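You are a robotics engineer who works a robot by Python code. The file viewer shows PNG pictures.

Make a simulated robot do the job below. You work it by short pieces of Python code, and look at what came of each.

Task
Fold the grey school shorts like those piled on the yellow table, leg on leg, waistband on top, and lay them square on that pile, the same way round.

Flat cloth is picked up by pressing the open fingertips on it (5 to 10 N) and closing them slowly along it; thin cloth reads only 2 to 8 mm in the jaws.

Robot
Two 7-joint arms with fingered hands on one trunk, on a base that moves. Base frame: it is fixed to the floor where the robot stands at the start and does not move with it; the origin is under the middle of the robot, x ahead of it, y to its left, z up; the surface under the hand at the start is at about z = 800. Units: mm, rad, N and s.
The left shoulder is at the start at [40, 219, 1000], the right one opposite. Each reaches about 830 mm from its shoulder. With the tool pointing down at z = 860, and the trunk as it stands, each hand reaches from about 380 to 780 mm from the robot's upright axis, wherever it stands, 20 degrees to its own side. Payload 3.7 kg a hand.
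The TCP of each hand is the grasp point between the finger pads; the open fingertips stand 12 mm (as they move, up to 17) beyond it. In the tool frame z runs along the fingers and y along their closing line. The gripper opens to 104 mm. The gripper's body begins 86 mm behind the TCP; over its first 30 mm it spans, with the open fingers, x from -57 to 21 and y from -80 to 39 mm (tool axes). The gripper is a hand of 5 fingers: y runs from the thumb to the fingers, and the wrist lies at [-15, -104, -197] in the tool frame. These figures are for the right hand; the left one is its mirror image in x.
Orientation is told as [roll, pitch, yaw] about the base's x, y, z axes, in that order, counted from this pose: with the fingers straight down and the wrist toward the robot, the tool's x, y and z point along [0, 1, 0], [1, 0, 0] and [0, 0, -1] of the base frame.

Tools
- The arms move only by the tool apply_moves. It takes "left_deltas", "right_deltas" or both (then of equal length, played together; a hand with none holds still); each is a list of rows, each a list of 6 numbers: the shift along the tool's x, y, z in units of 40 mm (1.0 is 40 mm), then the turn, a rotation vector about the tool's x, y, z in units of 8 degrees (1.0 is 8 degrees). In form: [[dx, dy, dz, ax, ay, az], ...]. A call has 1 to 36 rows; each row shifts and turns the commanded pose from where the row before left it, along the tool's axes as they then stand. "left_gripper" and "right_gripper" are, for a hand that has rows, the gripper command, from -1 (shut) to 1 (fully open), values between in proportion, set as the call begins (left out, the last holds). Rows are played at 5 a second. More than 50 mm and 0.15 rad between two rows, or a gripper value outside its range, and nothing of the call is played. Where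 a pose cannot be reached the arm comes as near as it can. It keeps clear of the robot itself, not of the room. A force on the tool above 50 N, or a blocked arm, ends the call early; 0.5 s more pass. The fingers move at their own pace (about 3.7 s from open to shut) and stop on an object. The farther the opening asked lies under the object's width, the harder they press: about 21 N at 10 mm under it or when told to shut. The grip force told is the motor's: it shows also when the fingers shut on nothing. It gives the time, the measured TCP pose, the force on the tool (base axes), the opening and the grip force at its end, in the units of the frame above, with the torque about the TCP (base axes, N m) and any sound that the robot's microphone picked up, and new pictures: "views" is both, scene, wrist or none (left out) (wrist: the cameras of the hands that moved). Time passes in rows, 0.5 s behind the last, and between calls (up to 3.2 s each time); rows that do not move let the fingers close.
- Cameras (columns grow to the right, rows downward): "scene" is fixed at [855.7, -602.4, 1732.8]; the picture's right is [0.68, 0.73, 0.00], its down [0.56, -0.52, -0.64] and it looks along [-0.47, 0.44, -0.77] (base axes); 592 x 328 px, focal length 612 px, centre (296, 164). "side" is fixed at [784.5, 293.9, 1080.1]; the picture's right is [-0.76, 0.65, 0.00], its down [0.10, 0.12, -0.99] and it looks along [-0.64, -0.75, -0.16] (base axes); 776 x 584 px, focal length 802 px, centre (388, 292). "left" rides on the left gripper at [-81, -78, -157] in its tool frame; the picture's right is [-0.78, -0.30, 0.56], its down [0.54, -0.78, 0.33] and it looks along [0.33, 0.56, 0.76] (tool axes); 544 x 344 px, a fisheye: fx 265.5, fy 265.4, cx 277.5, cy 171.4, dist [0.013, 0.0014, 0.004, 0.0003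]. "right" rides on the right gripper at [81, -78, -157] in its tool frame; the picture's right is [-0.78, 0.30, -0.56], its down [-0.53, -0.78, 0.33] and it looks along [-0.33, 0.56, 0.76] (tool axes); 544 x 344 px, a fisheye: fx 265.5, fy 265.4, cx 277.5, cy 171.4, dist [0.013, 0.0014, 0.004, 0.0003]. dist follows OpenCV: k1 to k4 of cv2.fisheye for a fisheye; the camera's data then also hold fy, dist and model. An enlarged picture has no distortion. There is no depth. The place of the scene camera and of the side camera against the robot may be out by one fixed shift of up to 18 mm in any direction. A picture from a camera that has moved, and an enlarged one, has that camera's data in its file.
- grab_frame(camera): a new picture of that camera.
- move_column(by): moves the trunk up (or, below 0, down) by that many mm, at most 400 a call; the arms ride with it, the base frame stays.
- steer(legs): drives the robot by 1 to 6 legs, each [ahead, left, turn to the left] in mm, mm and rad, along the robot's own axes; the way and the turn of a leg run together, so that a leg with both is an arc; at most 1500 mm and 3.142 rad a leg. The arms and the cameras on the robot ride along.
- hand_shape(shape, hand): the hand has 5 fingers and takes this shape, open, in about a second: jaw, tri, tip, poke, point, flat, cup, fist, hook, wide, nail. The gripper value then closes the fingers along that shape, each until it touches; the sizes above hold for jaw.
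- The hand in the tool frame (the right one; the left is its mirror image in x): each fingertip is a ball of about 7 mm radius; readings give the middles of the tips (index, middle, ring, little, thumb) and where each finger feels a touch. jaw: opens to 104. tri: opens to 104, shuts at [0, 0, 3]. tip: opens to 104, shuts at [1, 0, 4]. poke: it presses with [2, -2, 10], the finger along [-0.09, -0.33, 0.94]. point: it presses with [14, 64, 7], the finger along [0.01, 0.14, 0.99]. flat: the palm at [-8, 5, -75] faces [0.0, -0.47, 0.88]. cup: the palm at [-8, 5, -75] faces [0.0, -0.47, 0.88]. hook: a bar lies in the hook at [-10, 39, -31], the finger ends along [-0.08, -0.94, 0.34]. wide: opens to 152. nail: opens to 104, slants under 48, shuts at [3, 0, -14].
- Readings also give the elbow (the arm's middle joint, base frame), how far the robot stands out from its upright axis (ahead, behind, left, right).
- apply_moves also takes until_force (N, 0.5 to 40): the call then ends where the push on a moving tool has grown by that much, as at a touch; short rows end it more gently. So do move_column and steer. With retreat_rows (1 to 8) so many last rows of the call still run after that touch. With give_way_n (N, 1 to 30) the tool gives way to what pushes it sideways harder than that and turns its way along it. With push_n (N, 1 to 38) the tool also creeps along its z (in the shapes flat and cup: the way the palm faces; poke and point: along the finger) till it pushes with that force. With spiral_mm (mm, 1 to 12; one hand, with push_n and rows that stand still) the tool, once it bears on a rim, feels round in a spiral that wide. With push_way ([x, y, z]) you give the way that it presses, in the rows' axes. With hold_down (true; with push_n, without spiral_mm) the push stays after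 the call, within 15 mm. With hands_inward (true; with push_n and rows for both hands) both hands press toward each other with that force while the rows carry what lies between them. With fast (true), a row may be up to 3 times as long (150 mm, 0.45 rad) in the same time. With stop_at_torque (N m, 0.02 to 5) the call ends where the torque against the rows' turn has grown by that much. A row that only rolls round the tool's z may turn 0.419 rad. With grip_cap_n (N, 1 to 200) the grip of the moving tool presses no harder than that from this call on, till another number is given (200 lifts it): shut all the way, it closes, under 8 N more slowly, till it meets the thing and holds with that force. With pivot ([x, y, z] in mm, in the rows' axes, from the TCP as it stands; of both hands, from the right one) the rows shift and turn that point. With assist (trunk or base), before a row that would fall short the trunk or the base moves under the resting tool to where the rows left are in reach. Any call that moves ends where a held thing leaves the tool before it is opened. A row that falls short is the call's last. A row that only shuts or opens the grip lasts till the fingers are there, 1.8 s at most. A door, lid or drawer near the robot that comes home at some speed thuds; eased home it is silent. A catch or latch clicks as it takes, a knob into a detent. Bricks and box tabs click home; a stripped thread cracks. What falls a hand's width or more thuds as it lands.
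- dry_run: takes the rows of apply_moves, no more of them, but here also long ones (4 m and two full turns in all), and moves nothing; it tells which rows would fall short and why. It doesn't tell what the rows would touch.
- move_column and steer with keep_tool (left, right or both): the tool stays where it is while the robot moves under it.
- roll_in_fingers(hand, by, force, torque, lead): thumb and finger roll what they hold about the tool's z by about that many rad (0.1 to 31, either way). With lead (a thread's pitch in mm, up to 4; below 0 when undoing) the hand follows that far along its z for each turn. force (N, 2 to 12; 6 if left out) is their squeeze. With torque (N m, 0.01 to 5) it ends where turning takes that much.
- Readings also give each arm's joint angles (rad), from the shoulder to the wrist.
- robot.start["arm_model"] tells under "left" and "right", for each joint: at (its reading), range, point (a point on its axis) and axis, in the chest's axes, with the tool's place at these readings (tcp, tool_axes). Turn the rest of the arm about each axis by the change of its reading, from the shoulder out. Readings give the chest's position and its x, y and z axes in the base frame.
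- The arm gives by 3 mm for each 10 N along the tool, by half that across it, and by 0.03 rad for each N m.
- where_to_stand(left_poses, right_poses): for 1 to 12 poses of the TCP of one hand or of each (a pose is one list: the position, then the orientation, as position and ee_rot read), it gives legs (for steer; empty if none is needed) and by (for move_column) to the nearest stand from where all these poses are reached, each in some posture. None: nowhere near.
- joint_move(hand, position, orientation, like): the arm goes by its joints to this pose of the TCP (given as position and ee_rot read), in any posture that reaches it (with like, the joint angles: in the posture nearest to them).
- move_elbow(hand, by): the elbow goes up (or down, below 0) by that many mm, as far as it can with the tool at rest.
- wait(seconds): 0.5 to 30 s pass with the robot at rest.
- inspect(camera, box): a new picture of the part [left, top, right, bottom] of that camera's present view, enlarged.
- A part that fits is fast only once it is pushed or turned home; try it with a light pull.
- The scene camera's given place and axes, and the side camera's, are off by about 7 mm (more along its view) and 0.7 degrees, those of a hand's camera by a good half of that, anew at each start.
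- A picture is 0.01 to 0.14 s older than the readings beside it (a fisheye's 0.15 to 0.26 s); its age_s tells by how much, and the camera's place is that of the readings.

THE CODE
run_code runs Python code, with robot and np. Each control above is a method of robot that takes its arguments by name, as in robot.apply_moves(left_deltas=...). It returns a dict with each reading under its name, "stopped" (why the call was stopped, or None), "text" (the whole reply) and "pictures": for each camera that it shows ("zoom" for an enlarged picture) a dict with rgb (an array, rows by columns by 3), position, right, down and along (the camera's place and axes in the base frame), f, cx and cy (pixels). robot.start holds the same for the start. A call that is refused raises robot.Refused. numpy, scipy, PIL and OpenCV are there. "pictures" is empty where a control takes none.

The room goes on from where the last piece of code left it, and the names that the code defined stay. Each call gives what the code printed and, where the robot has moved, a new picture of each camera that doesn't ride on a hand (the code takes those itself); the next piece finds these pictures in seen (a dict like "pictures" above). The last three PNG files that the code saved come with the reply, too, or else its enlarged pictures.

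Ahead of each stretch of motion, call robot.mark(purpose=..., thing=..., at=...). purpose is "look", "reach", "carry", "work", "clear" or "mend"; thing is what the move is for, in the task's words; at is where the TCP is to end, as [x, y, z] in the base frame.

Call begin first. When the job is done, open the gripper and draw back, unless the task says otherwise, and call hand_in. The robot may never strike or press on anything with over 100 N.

Request:
begin()

```text
The code runs in /workdir/runs/start0.
clock: 0.0
left_position: [486.6, -53.8, 1083.0]
left_ee_rot: [-0.004, 0.002, -0.004]
left_contact_force: [0.0, 0.0, 0.0]
left_torque: [0.0, 0.0, 0.0]
left_width: 103.6
left_grip_force: 0.0
left_shape: jaw
left_fingertips: [[-5.4, 57.6, 3.2], [10.8, 59.5, 4.8], [28.0, 60.5, 0.1], [43.1, 57.5, -18.7], [0.6, -59.4, 2.4]]
left_joint angles: [2.14, 0.087, -1.391, 1.297, 1.452, -1.71, 1.194]
left_elbow: [306.0, 226.9, 1173.9]
right_position: [356.9, -333.5, 1051.3]
right_ee_rot: [0.002, 0.01, 0.004]
right_contact_force: [0.0, 0.0, 0.0]
right_torque: [0.0, 0.0, 0.0]
right_width: 103.6
right_grip_force: 0.1
right_shape: jaw
right_fingertips: [[5.9, 57.9, 3.3], [-11.6, 59.0, 4.0], [-27.4, 59.0, -0.1], [-42.9, 57.3, -19.5], [0.5, -59.5, 1.3]]
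right_joint angles: [0.232, 2.044, 0.41, 2.042, 1.948, -1.347, 0.614]
right_elbow: [22.9, -498.1, 1151.9]
trunk travel left (down, up): [-237.0, 235.0]
robot x, y, heading: [-0.2, -1.0, -0.0]
stands out: [560.0, 420.0, 290.0, 580.0]
chest position: [0.6, -1.8, 999.1]
chest axes: [[1.0, 0.0, -0.0006], [0.0, 1.0, 0.0019], [0.0006, -0.0019, 1.0]]
at 0 s; pictures: scene, side
```

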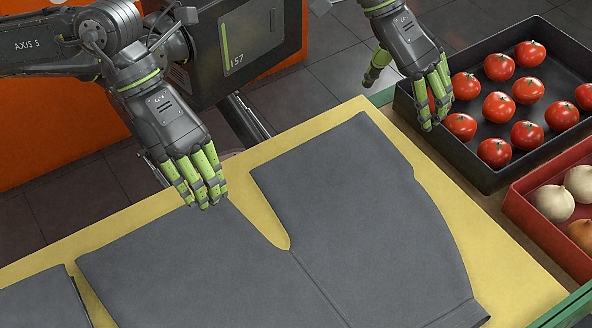

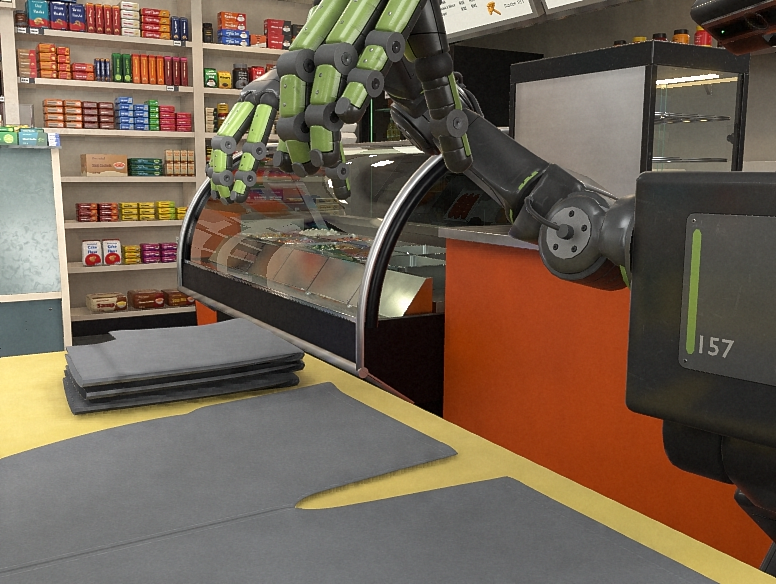

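```python
import numpy as np, cv2, json
from PIL import Image
print(robot.start.keys())
P={}
for c in ['scene','side','left','right']:
    r=robot.grab_frame(camera=c)
    p=r['pictures'][c]; P[c]=p
    print(c,{k:v for k,v in p.items() if k!='rgb'})
def save(p,name,s=2):
    im=Image.fromarray(p['rgb'].astype(np.uint8)); im=im.resize((int(im.width*s),int(im.height*s)),Image.LANCZOS); im.save(name)
save(P['scene'],'scene.png',2.5);save(P['left'],'left.png',2.5);save(P['right'],'right.png',2.5)
print(robot.start['arm_model'])
```

```text
dict_keys(['stopped', 'text', 'clock', 'left_position', 'left_ee_rot', 'left_contact_force', 'left_torque', 'left_width', 'left_grip_force', 'left_shape', 'left_fingertips', 'left_joint angles', 'left_elbow', 'right_position', 'right_ee_rot', 'right_contact_force', 'right_torque', 'right_width', 'right_grip_force', 'right_shape', 'right_fingertips', 'right_joint angles', 'right_elbow', 'trunk travel left (down, up)', 'robot x, y, heading', 'stands out', 'chest position', 'chest axes', 'pictures', 'arm_model'])
scene {'position': array([ 855.7, -602.4, 1732.8]), 'right': array([0.6833, 0.7302, 0.    ]), 'down': array([ 0.5599, -0.524 , -0.6418]), 'along': array([-0.4686,  0.4385, -0.7669]), 'f': 612.1, 'cx': 296.0, 'cy': 164.0, 'age_s': 0.119}
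side {'position': array([ 784.5,  293.9, 1080.1]), 'right': array([-0.759 ,  0.6511,  0.    ]), 'down': array([ 0.1021,  0.119 , -0.9876]), 'along': array([-0.6431, -0.7496, -0.1569]), 'f': 802.3, 'cx': 388.0, 'cy': 292.0, 'age_s': 0.11}
left {'position': array([ 408.2, -134.2, 1240.6]), 'right': array([-0.3014, -0.7764, -0.5535]), 'down': array([-0.7744,  0.538 , -0.333 ]), 'along': array([ 0.5563,  0.3282, -0.7634]), 'f': 265.5, 'cx': 277.5, 'cy': 171.4, 'fy': 265.4, 'dist': array([0.013 , 0.0014, 0.004 , 0.0003]), 'model': 'fisheye', 'age_s': 0.217}
right {'position': array([ 280.6, -251.8, 1209.9]), 'right': array([ 0.3031, -0.7758,  0.5535]), 'down': array([-0.7794, -0.536 , -0.3244]), 'along': array([ 0.5483, -0.333 , -0.7671]), 'f': 265.5, 'cx': 277.5, 'cy': 171.4, 'fy': 265.4, 'dist': array([0.013 , 0.0014, 0.004 , 0.0003]), 'model': 'fisheye', 'age_s': 0.201}
{'left': {'at': [2.13925, 0.08639, -1.39068, 1.29608, 1.45176, -1.7106, 1.19381], 'range': [[-1.15192, 2.96706], [-0.40143, 2.56563], [-2.56563, 2.56563], [0.03491, 2.51327], [-2.86234, 2.86234], [-2.00713, 2.00713], [-3.00197, 3.00197]], 'point': [[39.4, 152.5, 0.3], [39.4, 221.0, 0.2], [119.3, 229.3, 51.3], [305.2, 229.1, 174.4], [340.5, 150.0, 215.2], [381.1, -33.0, 282.2], [414.2, -33.5, 238.3]], 'axis': [[0.0, -1.0, 0.0019], [-0.5388, 0.0016, 0.8424], [-0.8393, -0.0874, -0.5366], [0.5431, -0.18, -0.8202], [-0.2037, 0.9193, -0.3366], [-0.7443, -0.3688, -0.5568], [-0.6014, 0.0076, 0.7989]], 'slides': [False, False, False, False, False, False, False], 'tcp': [485.4, -49.7, 85.0], 'tool_axes': [[0.004, 1.0, -0.0065], [1.0, -0.004, -0.0005], [-0.0005, -0.0065, -1.0]]}, 'right': {'at': [0.23248, 2.0443, 0.40945, 2.04134, 1.94796, -1.34792, 0.61505], 'range': [[-1.15192, 2.96706], [-0.40143, 2.56563], [-2.56563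, 2.56563], [0.03491, 2.51327], [-2.86234, 2.86234], [-2.00713, 2.00713], [-3.00197, 3.00197]], 'point': [[39.4, -148.7, 0.9], [39.4, -217.2, 1.0], [29.4, -301.9, 43.4], [22.2, -495.6, 153.4], [99.9, -456.8, 194.0], [253.3, -344.1, 252.5], [285.9, -344.2, 208.3]], 'axis': [[0.0, -1.0, 0.0019], [-0.973, -0.0004, -0.231], [-0.1054, -0.8891, 0.4454], [-0.576, 0.4197, 0.7015], [0.7703, 0.5658, 0.2939], [0.4665, -0.8144, 0.3452], [0.5943, -0.0005, -0.8042]], 'slides': [False, False, False, False, False, False, False], 'tcp': [355.8, -329.4, 54.2], 'tool_axes': [[-0.003, 1.0, -0.0028], [1.0, 0.0029, -0.0094], [-0.0094, -0.0028, -1.0]]}}
at 0 s; pictures: scene.png, left.png, right.png
```

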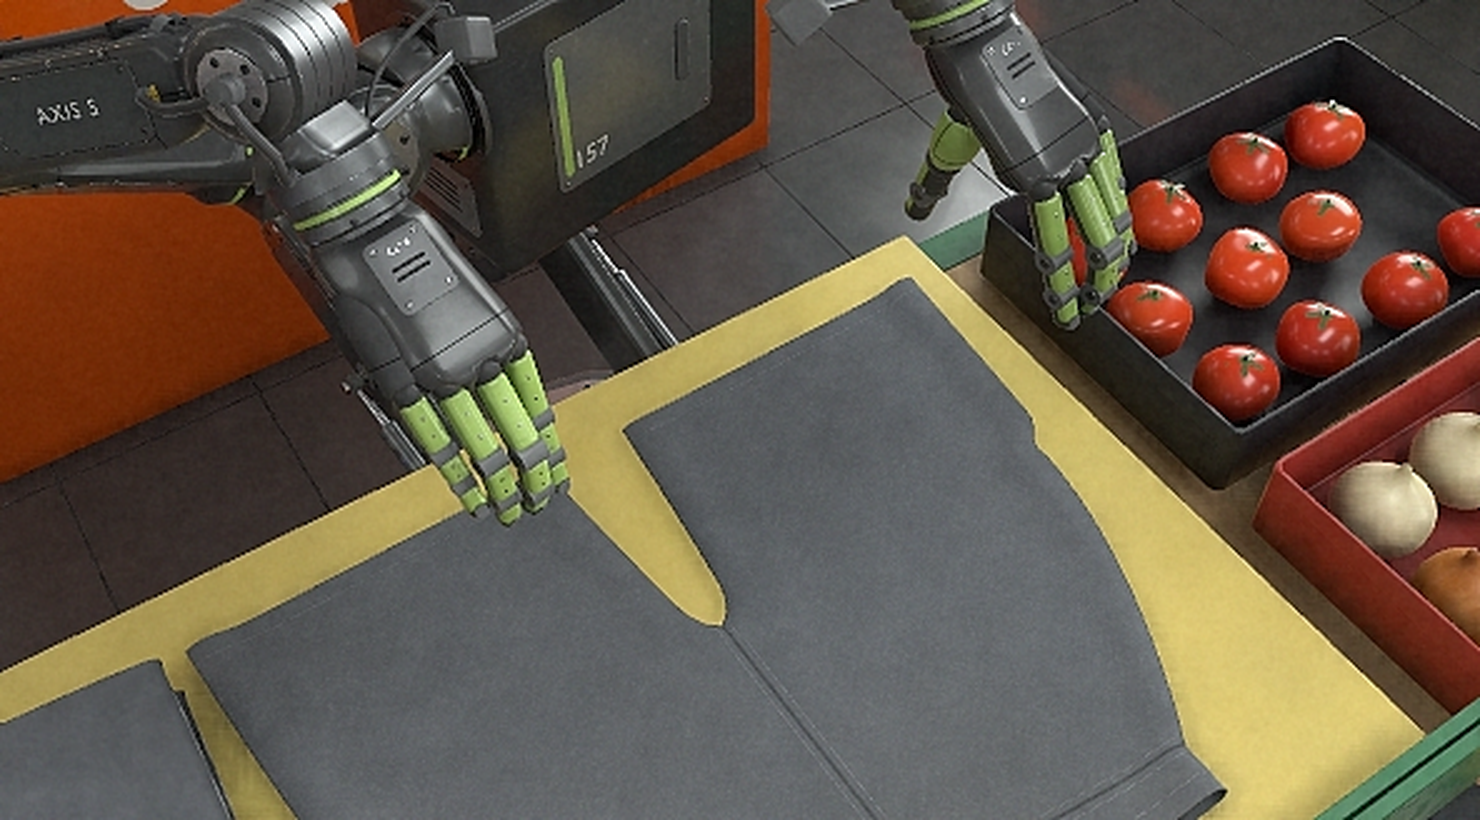

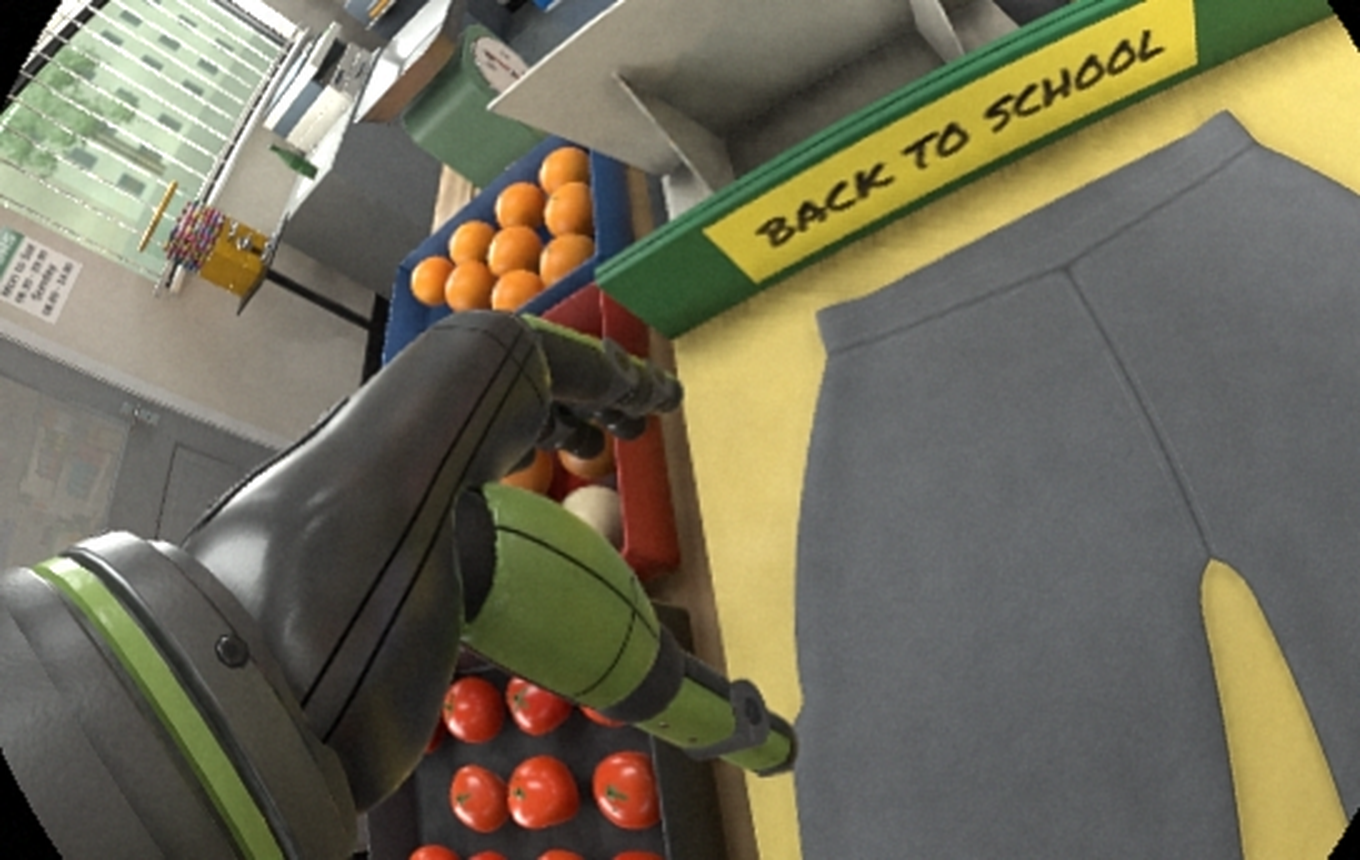

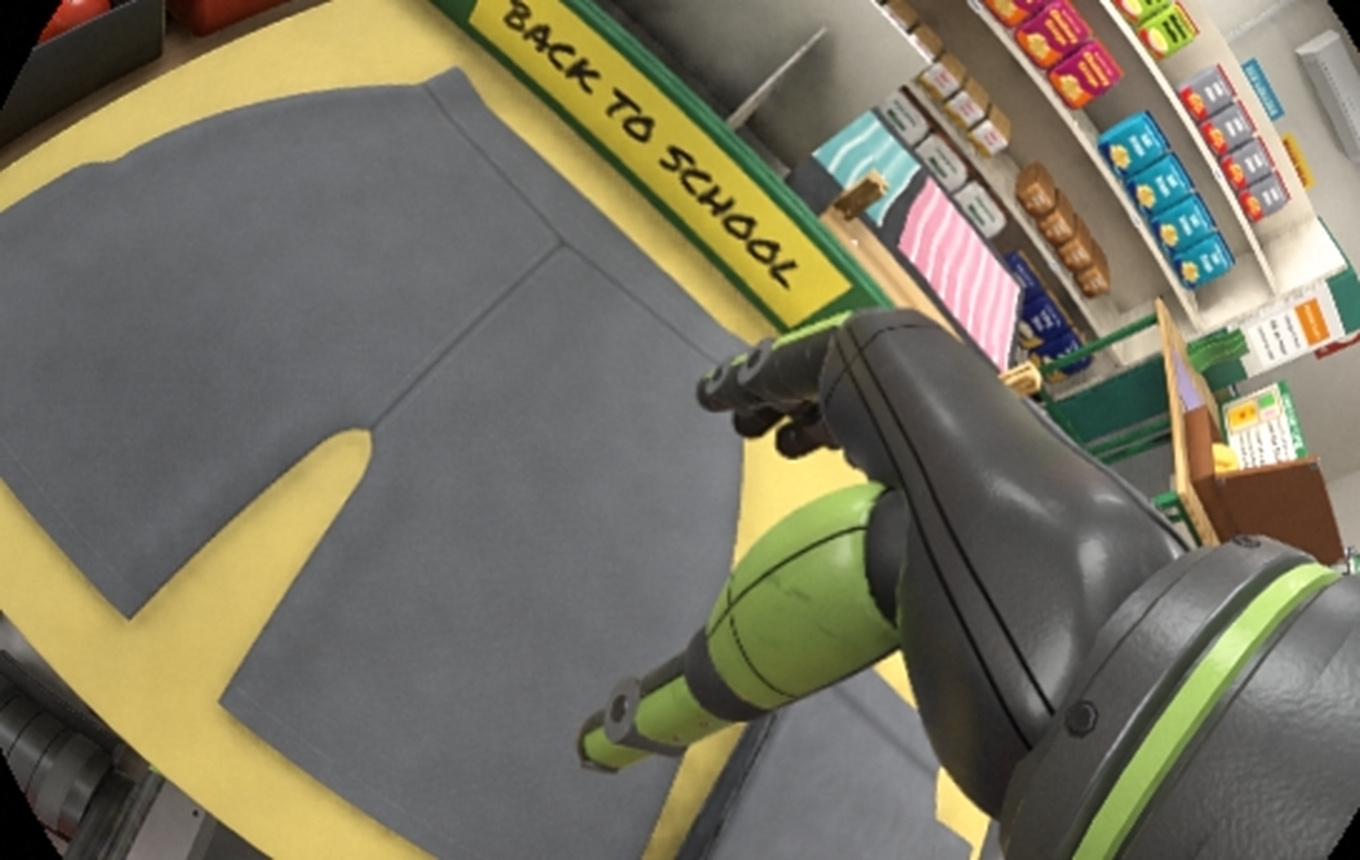

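```python
def proj(p,X):
    X=np.asarray(X,float); d=X-p['position']
    x=d@p['right'];y=d@p['down'];z=d@p['along']
    if p.get('model')=='fisheye':
        r=np.hypot(x,y); th=np.arctan2(r,z); k=p['dist']
        td=th*(1+k[0]*th**2+k[1]*th**4+k[2]*th**6+k[3]*th**8)
        s=td/np.maximum(r,1e-9)
        return np.stack([p['cx']+p['f']*x*s,p['cy']+p.get('fy',p['f'])*y*s],-1)
    z=np.where(z>1,z,np.nan)
    return np.stack([p['cx']+p['f']*x/z,p['cy']+p['f']*y/z],-1)
def ray(p,u,v):
    a=(u-p['cx'])/p['f'];b=(v-p['cy'])/p.get('fy',p['f'])
    if p.get('model')=='fisheye':
        td=np.hypot(a,b);th=td;k=p['dist']
        for i in range(20): th=td/(1+k[0]*th**2+k[1]*th**4+k[2]*th**6+k[3]*th**8)
        d=np.sin(th)*(a*p['right']+b*p['down'])/max(td,1e-9)+np.cos(th)*p['along']
    else: d=a*p['right']+b*p['down']+p['along']
    return d/np.linalg.norm(d)
def hit(p,u,v,z=800):
    d=ray(p,u,v); return p['position']+d*(z-p['position'][2])/d[2]
def tri(obs):
    A=np.zeros((3,3));b=np.zeros(3)
    for p,u,v in obs:
        d=ray(p,u,v);M=np.eye(3)-np.outer(d,d);A+=M;b+=M@p['position']
    X=np.linalg.solve(A,b)
    return X,[np.round(np.linalg.norm((np.eye(3)-np.outer(ray(p,u,v),ray(p,u,v)))@(X-p['position'])),1) for p,u,v in obs]
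def top(p,z=800,xr=(150,850),yr=(-950,250),s=1.2,name=None,grid=50):
    xs=np.arange(xr[1],xr[0],-1/s);ys=np.arange(yr[1],yr[0],-1/s)
    Y,X=np.meshgrid(ys,xs)
    uv=proj(p,np.stack([X,Y,np.full_like(X,z)],-1)); uv=np.nan_to_num(uv,nan=-10)
    im=cv2.remap(p['rgb'].astype(np.uint8),uv[...,0].astype(np.float32),uv[...,1].astype(np.float32),cv2.INTER_CUBIC)
    im=np.ascontiguousarray(im)
    if grid:
        ov=im.copy()
        for x in range(int(np.ceil(xr[0]/grid)*grid),xr[1],grid):
            r=int(round((xr[1]-x)*s)); cv2.line(ov,(0,r),(im.shape[1],r),(0,255,255),1); cv2.putText(im,str(x),(2,r-2),0,0.4,(255,0,0),1);cv2.putText(ov,str(x),(2,r-2),0,0.4,(255,0,0),1)
        for y in range(int(np.ceil(yr[0]/grid)*grid),yr[1],grid):
            c=int(round((yr[1]-y)*s)); cv2.line(ov,(c,0),(c,im.shape[0]),(0,255,255),1); cv2.putText(im,str(y),(c+2,12),0,0.4,(255,0,0),1);cv2.putText(ov,str(y),(c+2,12),0,0.4,(255,0,0),1)
        im=cv2.addWeighted(im,0.75,ov,0.25,0)
    if name: Image.fromarray(im).save(name)
    return im
top(P['scene'],name='t1.png');top(P['side'],name='t2.png');top(P['right'],name='t3.png')
```

```text
at 0 s; pictures: t1.png, t2.png, t3.png
```

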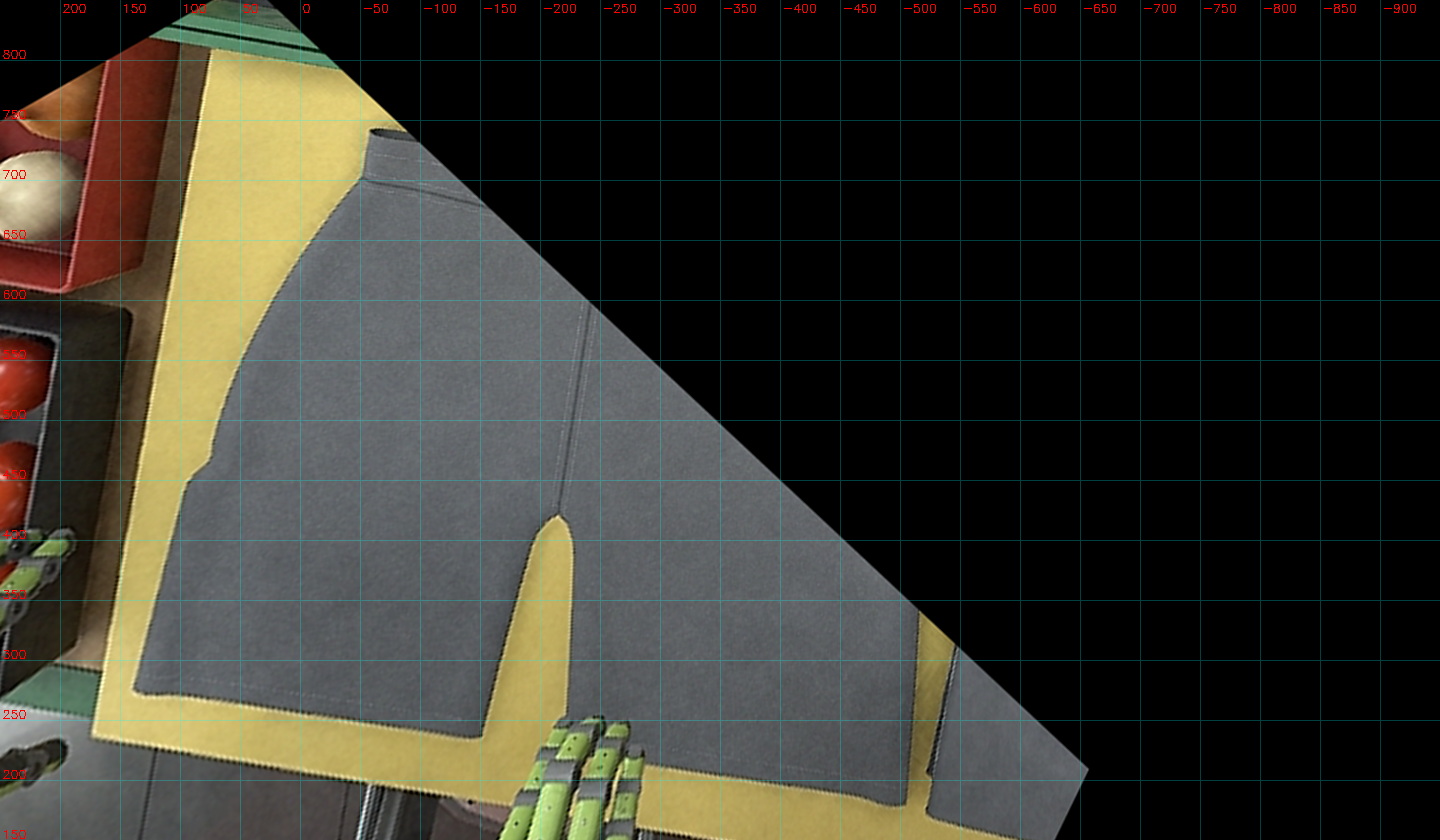

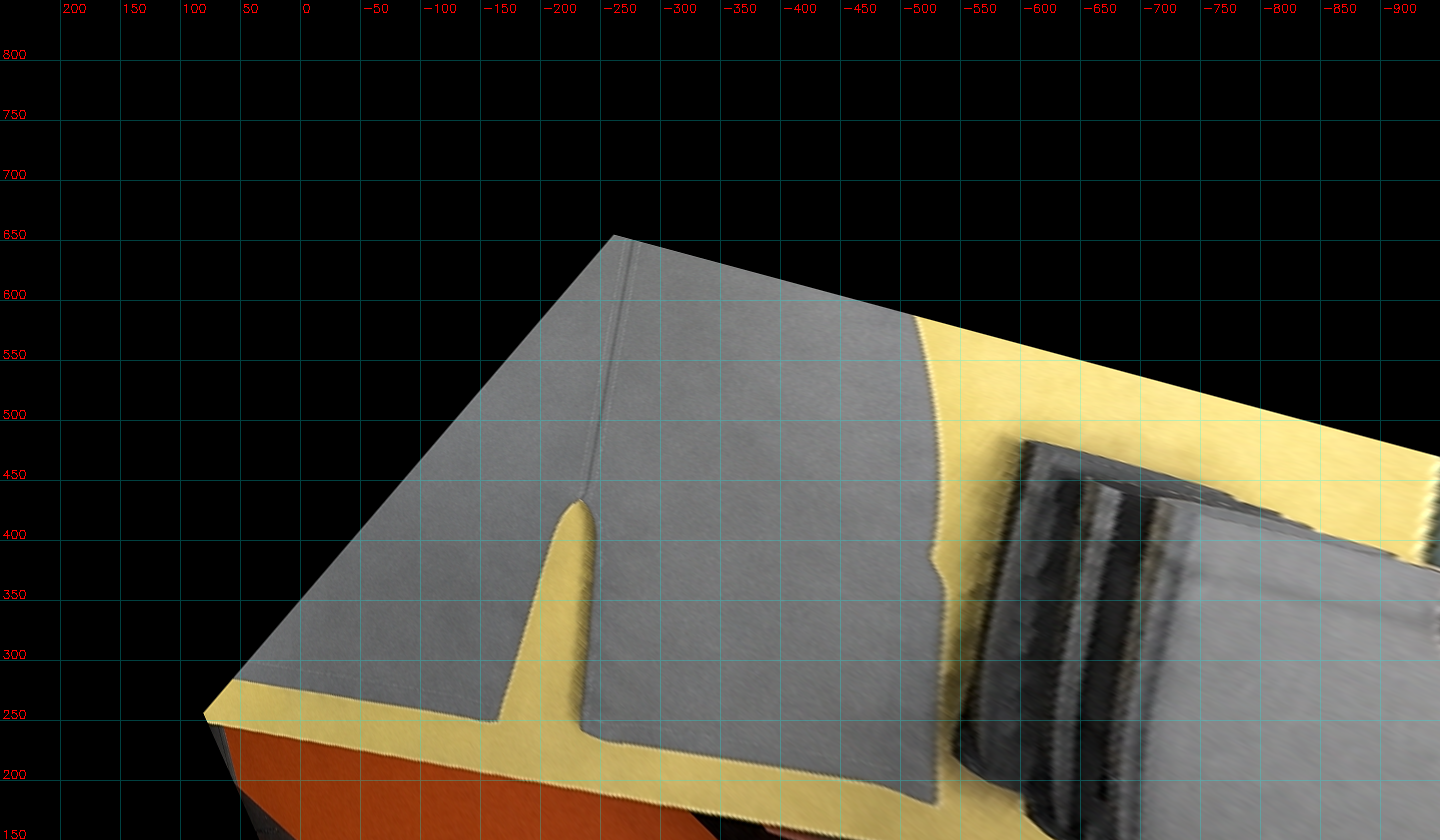

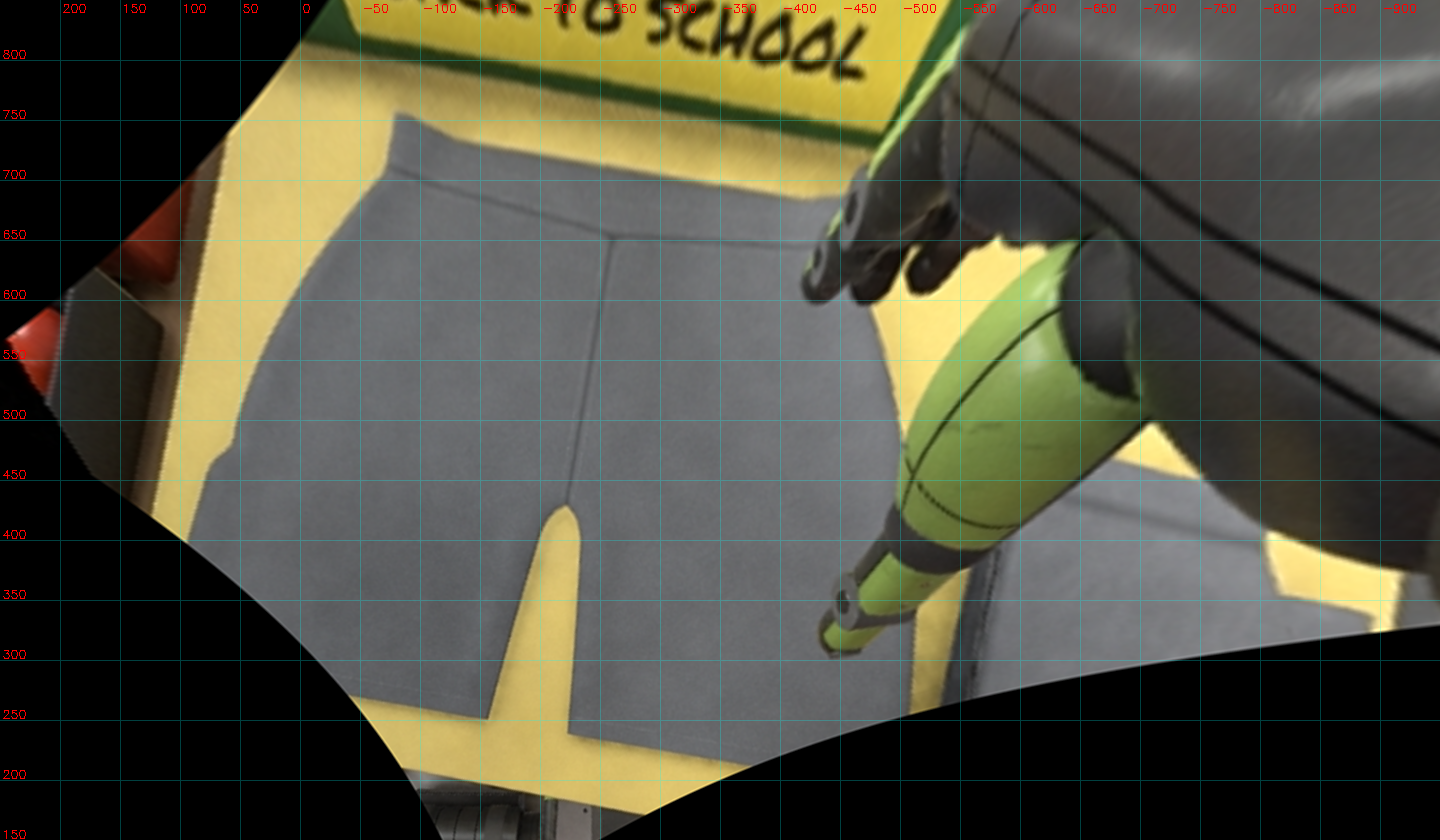

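```python
Z1=robot.inspect(camera='side',box=[50,290,330,440])['pictures']['zoom']
Z2=robot.inspect(camera='scene',box=[0,230,150,328])['pictures']['zoom']
Z3=robot.inspect(camera='right',box=[250,230,420,344])['pictures']['zoom']
for z in (Z1,Z2,Z3): print(z['rgb'].shape,{k:v for k,v in z.items() if k!='rgb'})
```

```text
(584, 776, 3) {'position': array([ 784.5,  293.9, 1080.1]), 'right': array([-0.759 ,  0.6511,  0.    ]), 'down': array([ 0.1021,  0.119 , -0.9876]), 'along': array([-0.6431, -0.7496, -0.1569]), 'f': 2223.4, 'cx': 936.7, 'cy': 89.7, 'age_s': 0.11}
(328, 592, 3) {'position': array([ 855.7, -602.4, 1732.8]), 'right': array([0.6833, 0.7302, 0.    ]), 'down': array([ 0.5599, -0.524 , -0.6418]), 'along': array([-0.4686,  0.4385, -0.7669]), 'f': 2048.5, 'cx': 990.7, 'cy': -220.9, 'age_s': 0.119}
(544, 544, 3) {'position': array([ 280.6, -251.8, 1209.9]), 'right': array([ 0.3031, -0.7758,  0.5535]), 'down': array([-0.7794, -0.536 , -0.3244]), 'along': array([ 0.5483, -0.333 , -0.7671]), 'f': 661.9, 'cx': 79.6, 'cy': -84.0, 'age_s': 0.201}
at 0 s; pictures: 006_zoom.png, 007_zoom.png, 008_zoom.png
```

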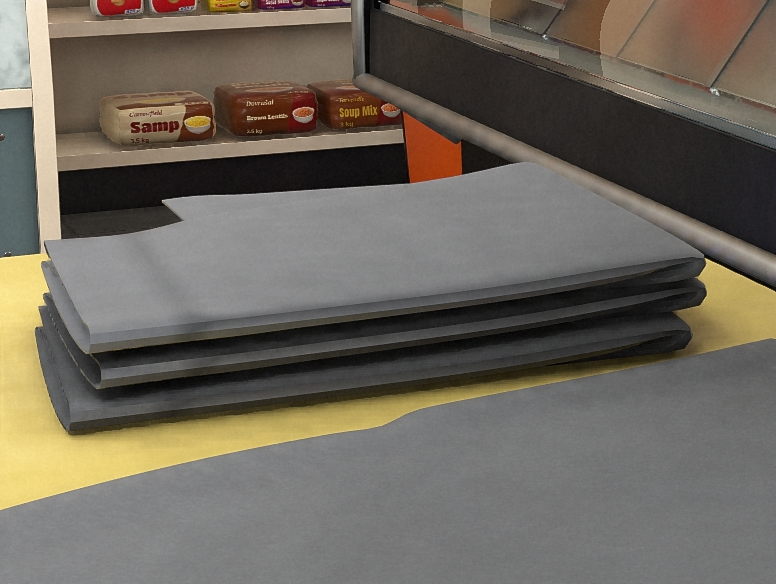

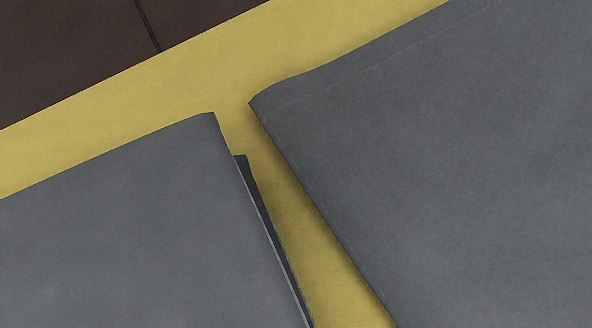

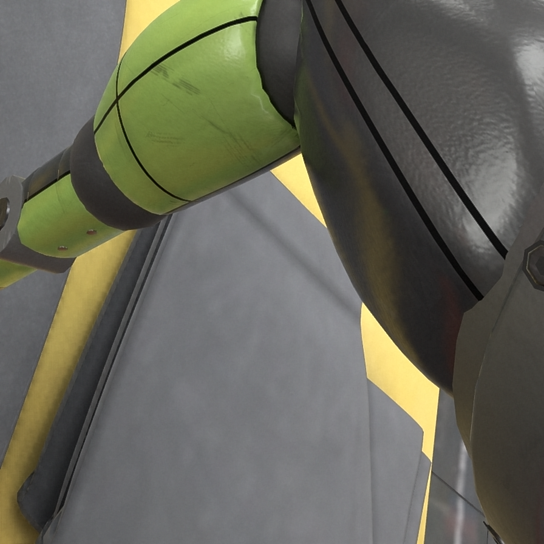

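```python
top(P['left'],xr=(300,900),yr=(-550,250),s=1.6,name='t1.png')
a=top(Z3,z=845,xr=(150,550),yr=(-950,-450),s=1.6)
b=top(Z1,z=850,xr=(150,550),yr=(-950,-450),s=1.6)
Image.fromarray(np.hstack([a,b])).save('t2.png')
Z4=robot.inspect(camera='scene',box=[420,260,540,328])['pictures']['zoom']
save(Z4,'t3.png',2)
```

```text
at 0 s; pictures: t1.png, t2.png, t3.png
```

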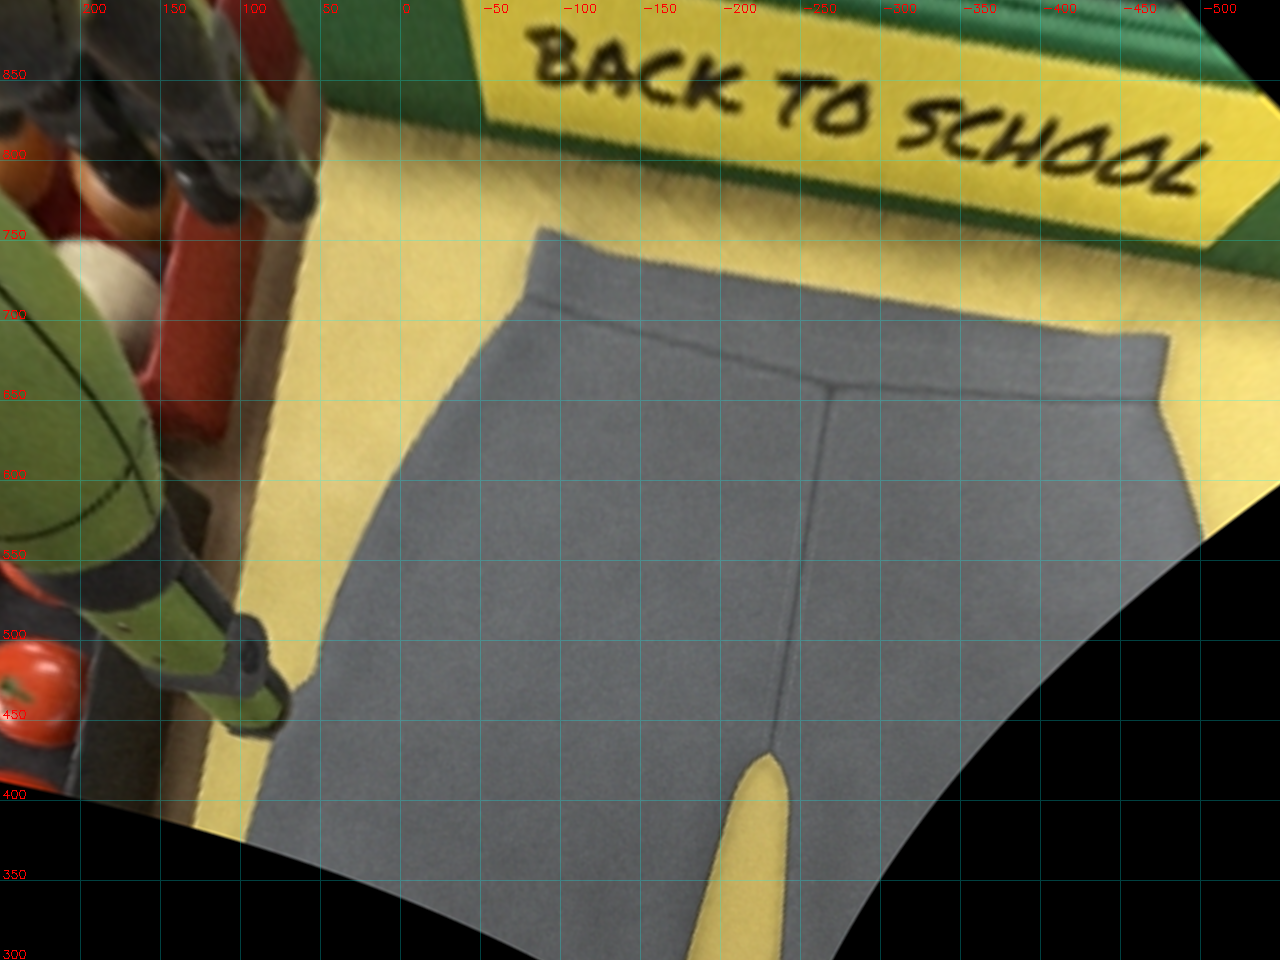

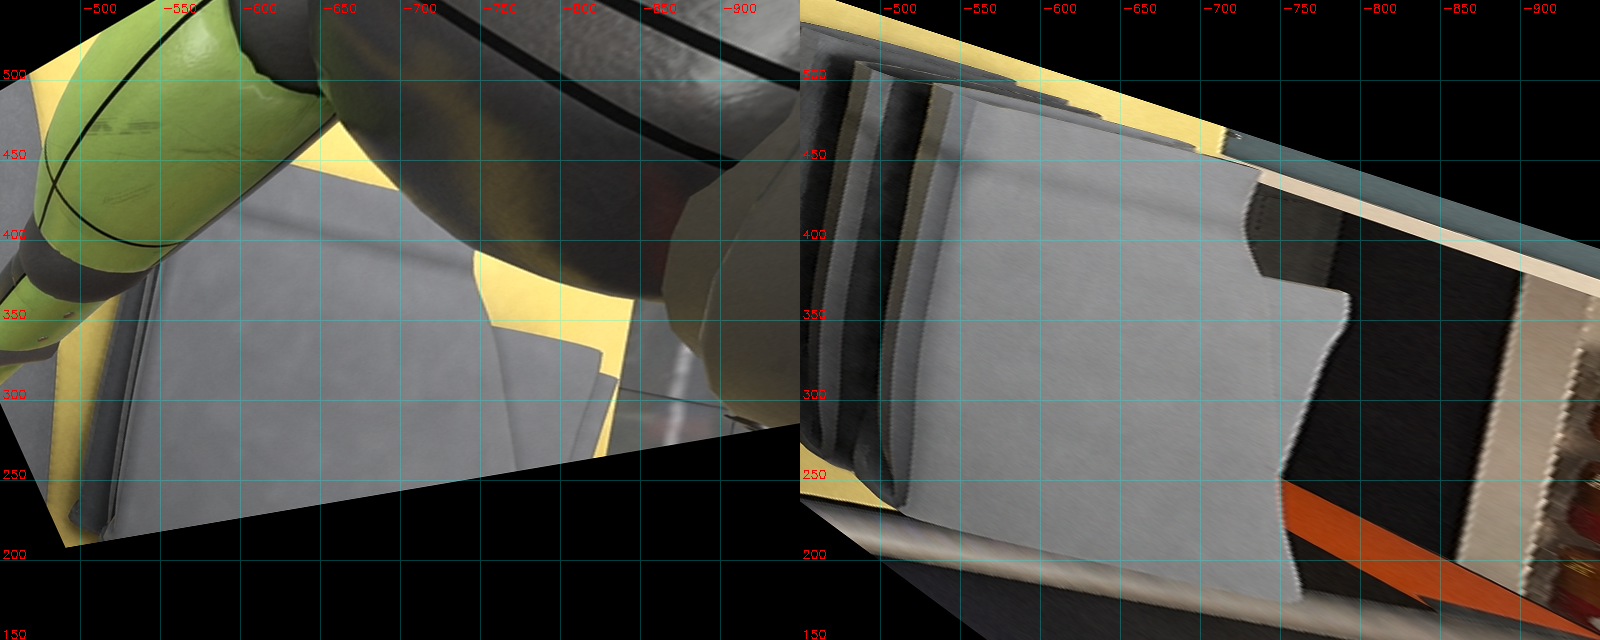

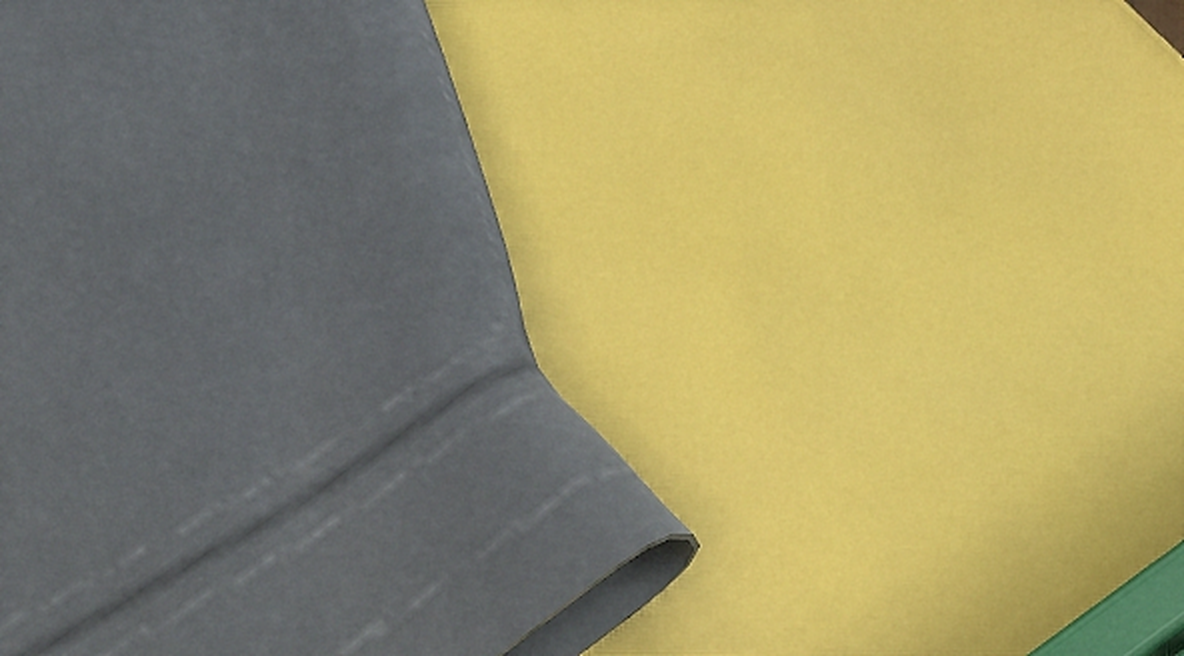

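```python
def zoom_at(cam,X,half=25):
    p=robot.grab_frame(camera=cam)['pictures'][cam]
    u,v=proj(p,X); H,W=p['rgb'].shape[:2]
    l=int(np.clip(u-half,0,W-2*half));t=int(np.clip(v-half,0,H-2*half))
    return robot.inspect(camera=cam,box=[l,t,l+2*half,t+2*half])['pictures']['zoom']
def tile(z,X,size=300,half=None):
    # crop square around centre, with ticks
    im=z['rgb'].astype(np.uint8);H,W=im.shape[:2];m=min(H,W);l=(W-m)//2;t=(H-m)//2
    c=cv2.resize(im[t:t+m,l:l+m],(size,size),interpolation=cv2.INTER_AREA)
    q=dict(z);s=size/m;q['f']=z['f']*s;q['cx']=(z['cx']-l+0.5)*s-0.5;q['cy']=(z['cy']-t+0.5)*s-0.5;q['rgb']=c
    return q
pts={'crotch':([428,-222,805],['scene','side','left','right']),
'wl':([752,-78,808],['scene','left','right']),
'hli':([245,-155,805],['scene','side','right']),
'hri':([235,-226,805],['side','right']),
'hro':([185,-510,805],['scene','side']),
'hlo':([275,135,805],['scene']),
'seamc':([652,-262,806],['left','right']),
'wr':([688,-475,808],['left']),
'tfl':([825,50,800],['scene','left'])}
T=[];names=[]
for k,(X,cs) in pts.items():
    for c in cs:
        z=zoom_at(c,X,30 if c!='side' else 45);T.append(tile(z,X));names.append((k,c))
cols=5;rows=(len(T)+cols-1)//cols
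M=np.zeros((rows*300,cols*300,3),np.uint8)
for i,q in enumerate(T):
    c=q['rgb'].copy();cv2.putText(c,'%d %s %s'%(i,*names[i]),(3,14),0,0.5,(255,0,0),1);M[i//cols*300:i//cols*300+300,i%cols*300:i%cols*300+300]=c
Image.fromarray(M).save('m.png');print(M.shape)
```

```text
(1200, 1500, 3)
at 0 s; pictures: m.png
```

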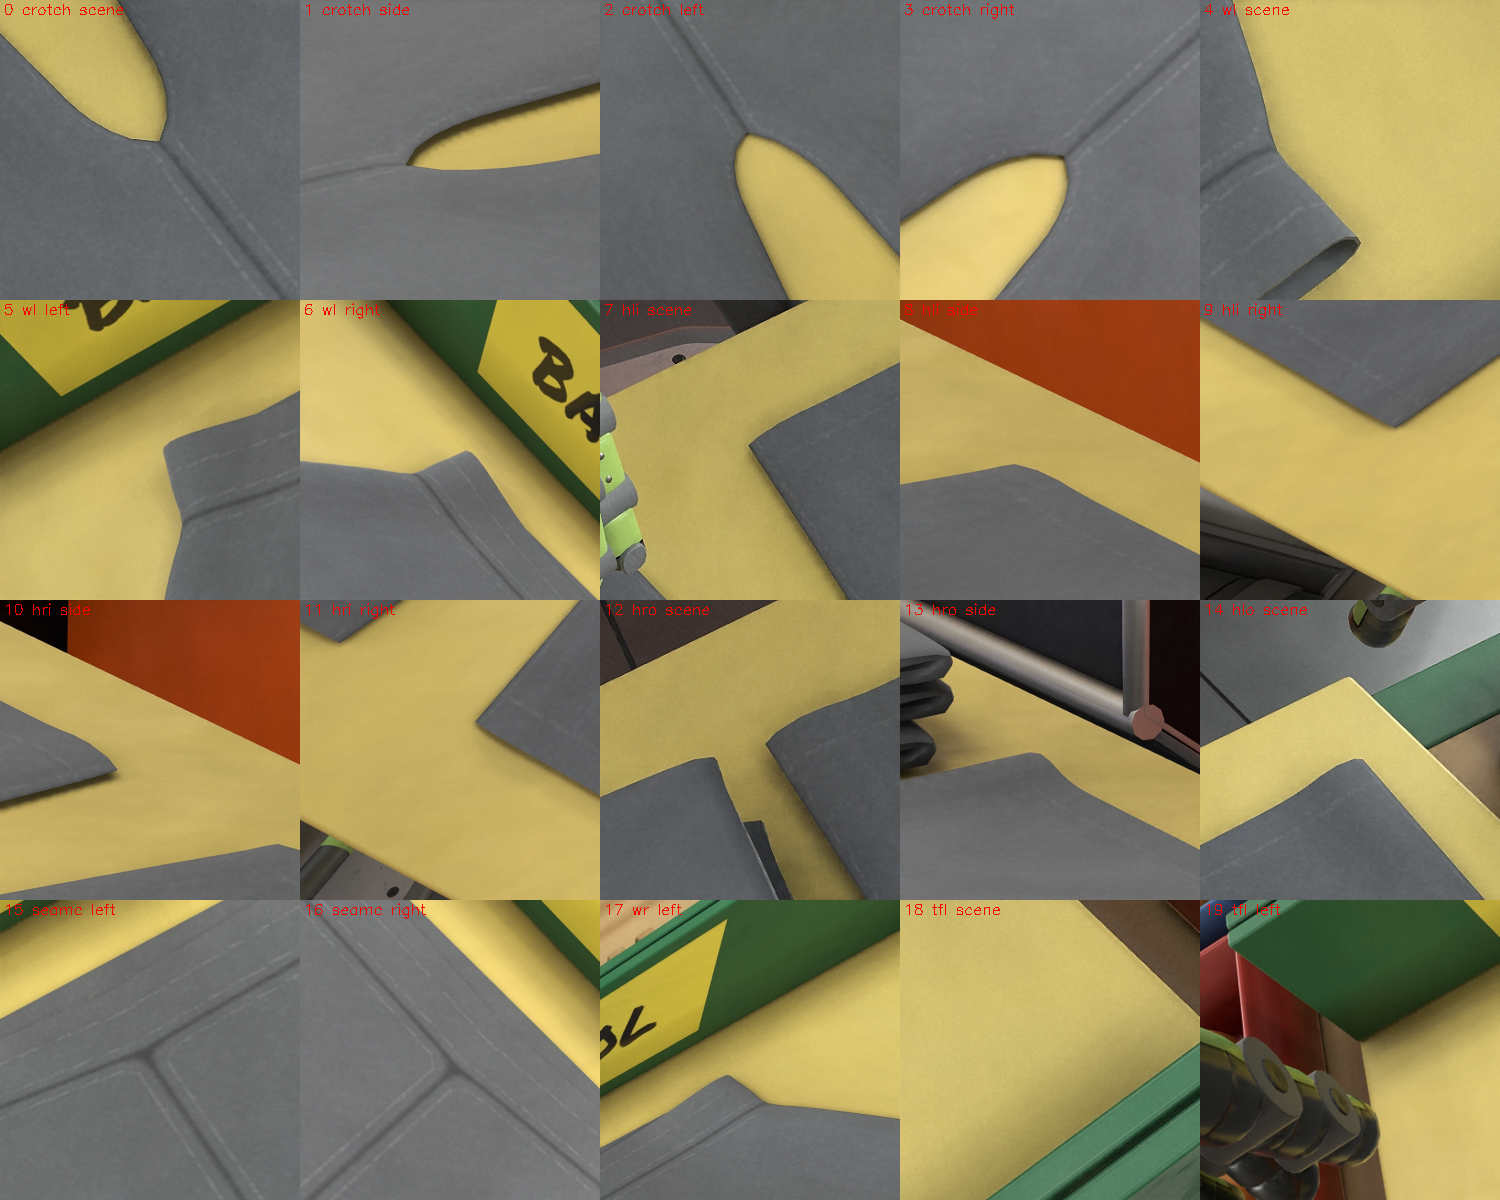

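```python
from scipy.spatial.transform import Rotation as Rot
R0=np.array([[0,1,0],[1,0,0],[0,0,-1.]]).T
def Rof(e): return Rot.from_euler('xyz',e).as_matrix()@R0
def Eof(R): return Rot.from_matrix(R@R0.T).as_euler('xyz')
S=robot.start
tips={h:np.array(S[h+'_position'])+np.array(S[h+'_fingertips'])@Rof(S[h+'_ee_rot']).T for h in('left','right')}
print(tips)
OB=[(0,160,141),(1,407,164),(2,748,134),(3,1063,157),(4,1359,242),(5,164,449),(6,467,452),(7,750,445),(9,1396,427),(10,117,770),(11,476,721),(12,766,744),(14,1362,759),(15,148,1056),(16,449,1070),(17,728,1075),(19,1361,1041)]
obs={}
for i,u,v in OB:
    obs.setdefault(names[i][0],[]).append((names[i][1],T[i],u%300,v%300))
for k,o in obs.items():
    if len(o)>1: print(k,tri([(q,u,v) for c,q,u,v in o]))
    print('   ',[(c,hit(q,u,v,806).round(0)) for c,q,u,v in o])
T2=[];n2=[]
for c in('scene','side'):
    for h in('left','right'):
        X=tips[h][[0,4]].mean(0)
        z=zoom_at(c,X,60 if c=='scene' else 110);q=tile(z,X,600);T2.append(q);n2.append((c,h))
M=np.zeros((1200,1200,3),np.uint8)
for i,q in enumerate(T2):
    c=q['rgb'].copy()
    for j,t in enumerate(tips[n2[i][1]]):
        u,v=proj(q,t);r=q['f']*7/((t-q['position'])@q['along']);cv2.circle(c,(int(u),int(v)),int(r),(255,0,0),1);cv2.putText(c,str(j),(int(u),int(v)),0,0.4,(255,0,0),1)
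    M[i//2*600:i//2*600+600,i%2*600:i%2*600+600]=c
Image.fromarray(M).save('m.png')
```

```text
{'left': array([[ 544.17141634,  -59.44308696, 1079.70643198],
       [ 546.1328415 ,  -43.25733274, 1078.03784828],
       [ 547.21096821,  -26.04284517, 1082.6670016 ],
       [ 544.30917694,  -10.85603754, 1101.41241388],
       [ 427.19815085,  -52.97199139, 1080.71642393]]), 'right': array([[ 414.74013444, -327.36200278, 1047.43298065],
       [ 415.9027149 , -344.85605742, 1046.68701901],
       [ 416.00663032, -360.66393662, 1050.75520741],
       [ 414.56256867, -376.20860618, 1070.14019991],
       [ 297.38845091, -333.23544445, 1050.59605763]])}
crotch (array([ 429.70194786, -224.57994001,  805.908899  ]), [np.float64(7.3), np.float64(8.8), np.float64(5.0), np.float64(3.5)])
    [('scene', array([ 426., -217.,  806.])), ('side', array([ 442., -221.,  806.])), ('left', array([ 427., -229.,  806.])), ('right', array([ 426., -223.,  806.]))]
wl (array([742.90610873, -81.78099503, 816.73685989]), [np.float64(12.2), np.float64(6.4), np.float64(6.4)])
    [('scene', array([744., -62., 806.])), ('left', array([750., -87., 806.])), ('right', array([748., -83., 806.]))]
hli (array([ 252.63555784, -161.85494006,  822.80156716]), [np.float64(0.3), np.float64(0.3)])
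    [('scene', array([ 242., -153.,  806.])), ('right', array([ 251., -158.,  806.]))]
hri (array([ 242.31902373, -226.48290367,  801.66777853]), [np.float64(4.2), np.float64(4.2)])
    [('side', array([ 255., -220.,  806.])), ('right', array([ 240., -224.,  806.]))]
    [('scene', array([ 186., -505.,  806.]))]
    [('scene', array([281., 135., 806.]))]
seamc (array([ 644.56909529, -262.84305098,  810.38207911]), [np.float64(4.3), np.float64(4.3)])
    [('left', array([ 651., -268.,  806.])), ('right', array([ 644., -260.,  806.]))]
    [('left', array([ 684., -476.,  806.]))]
    [('left', array([822.,  40., 806.]))]
at 0 s; pictures: m.png
```

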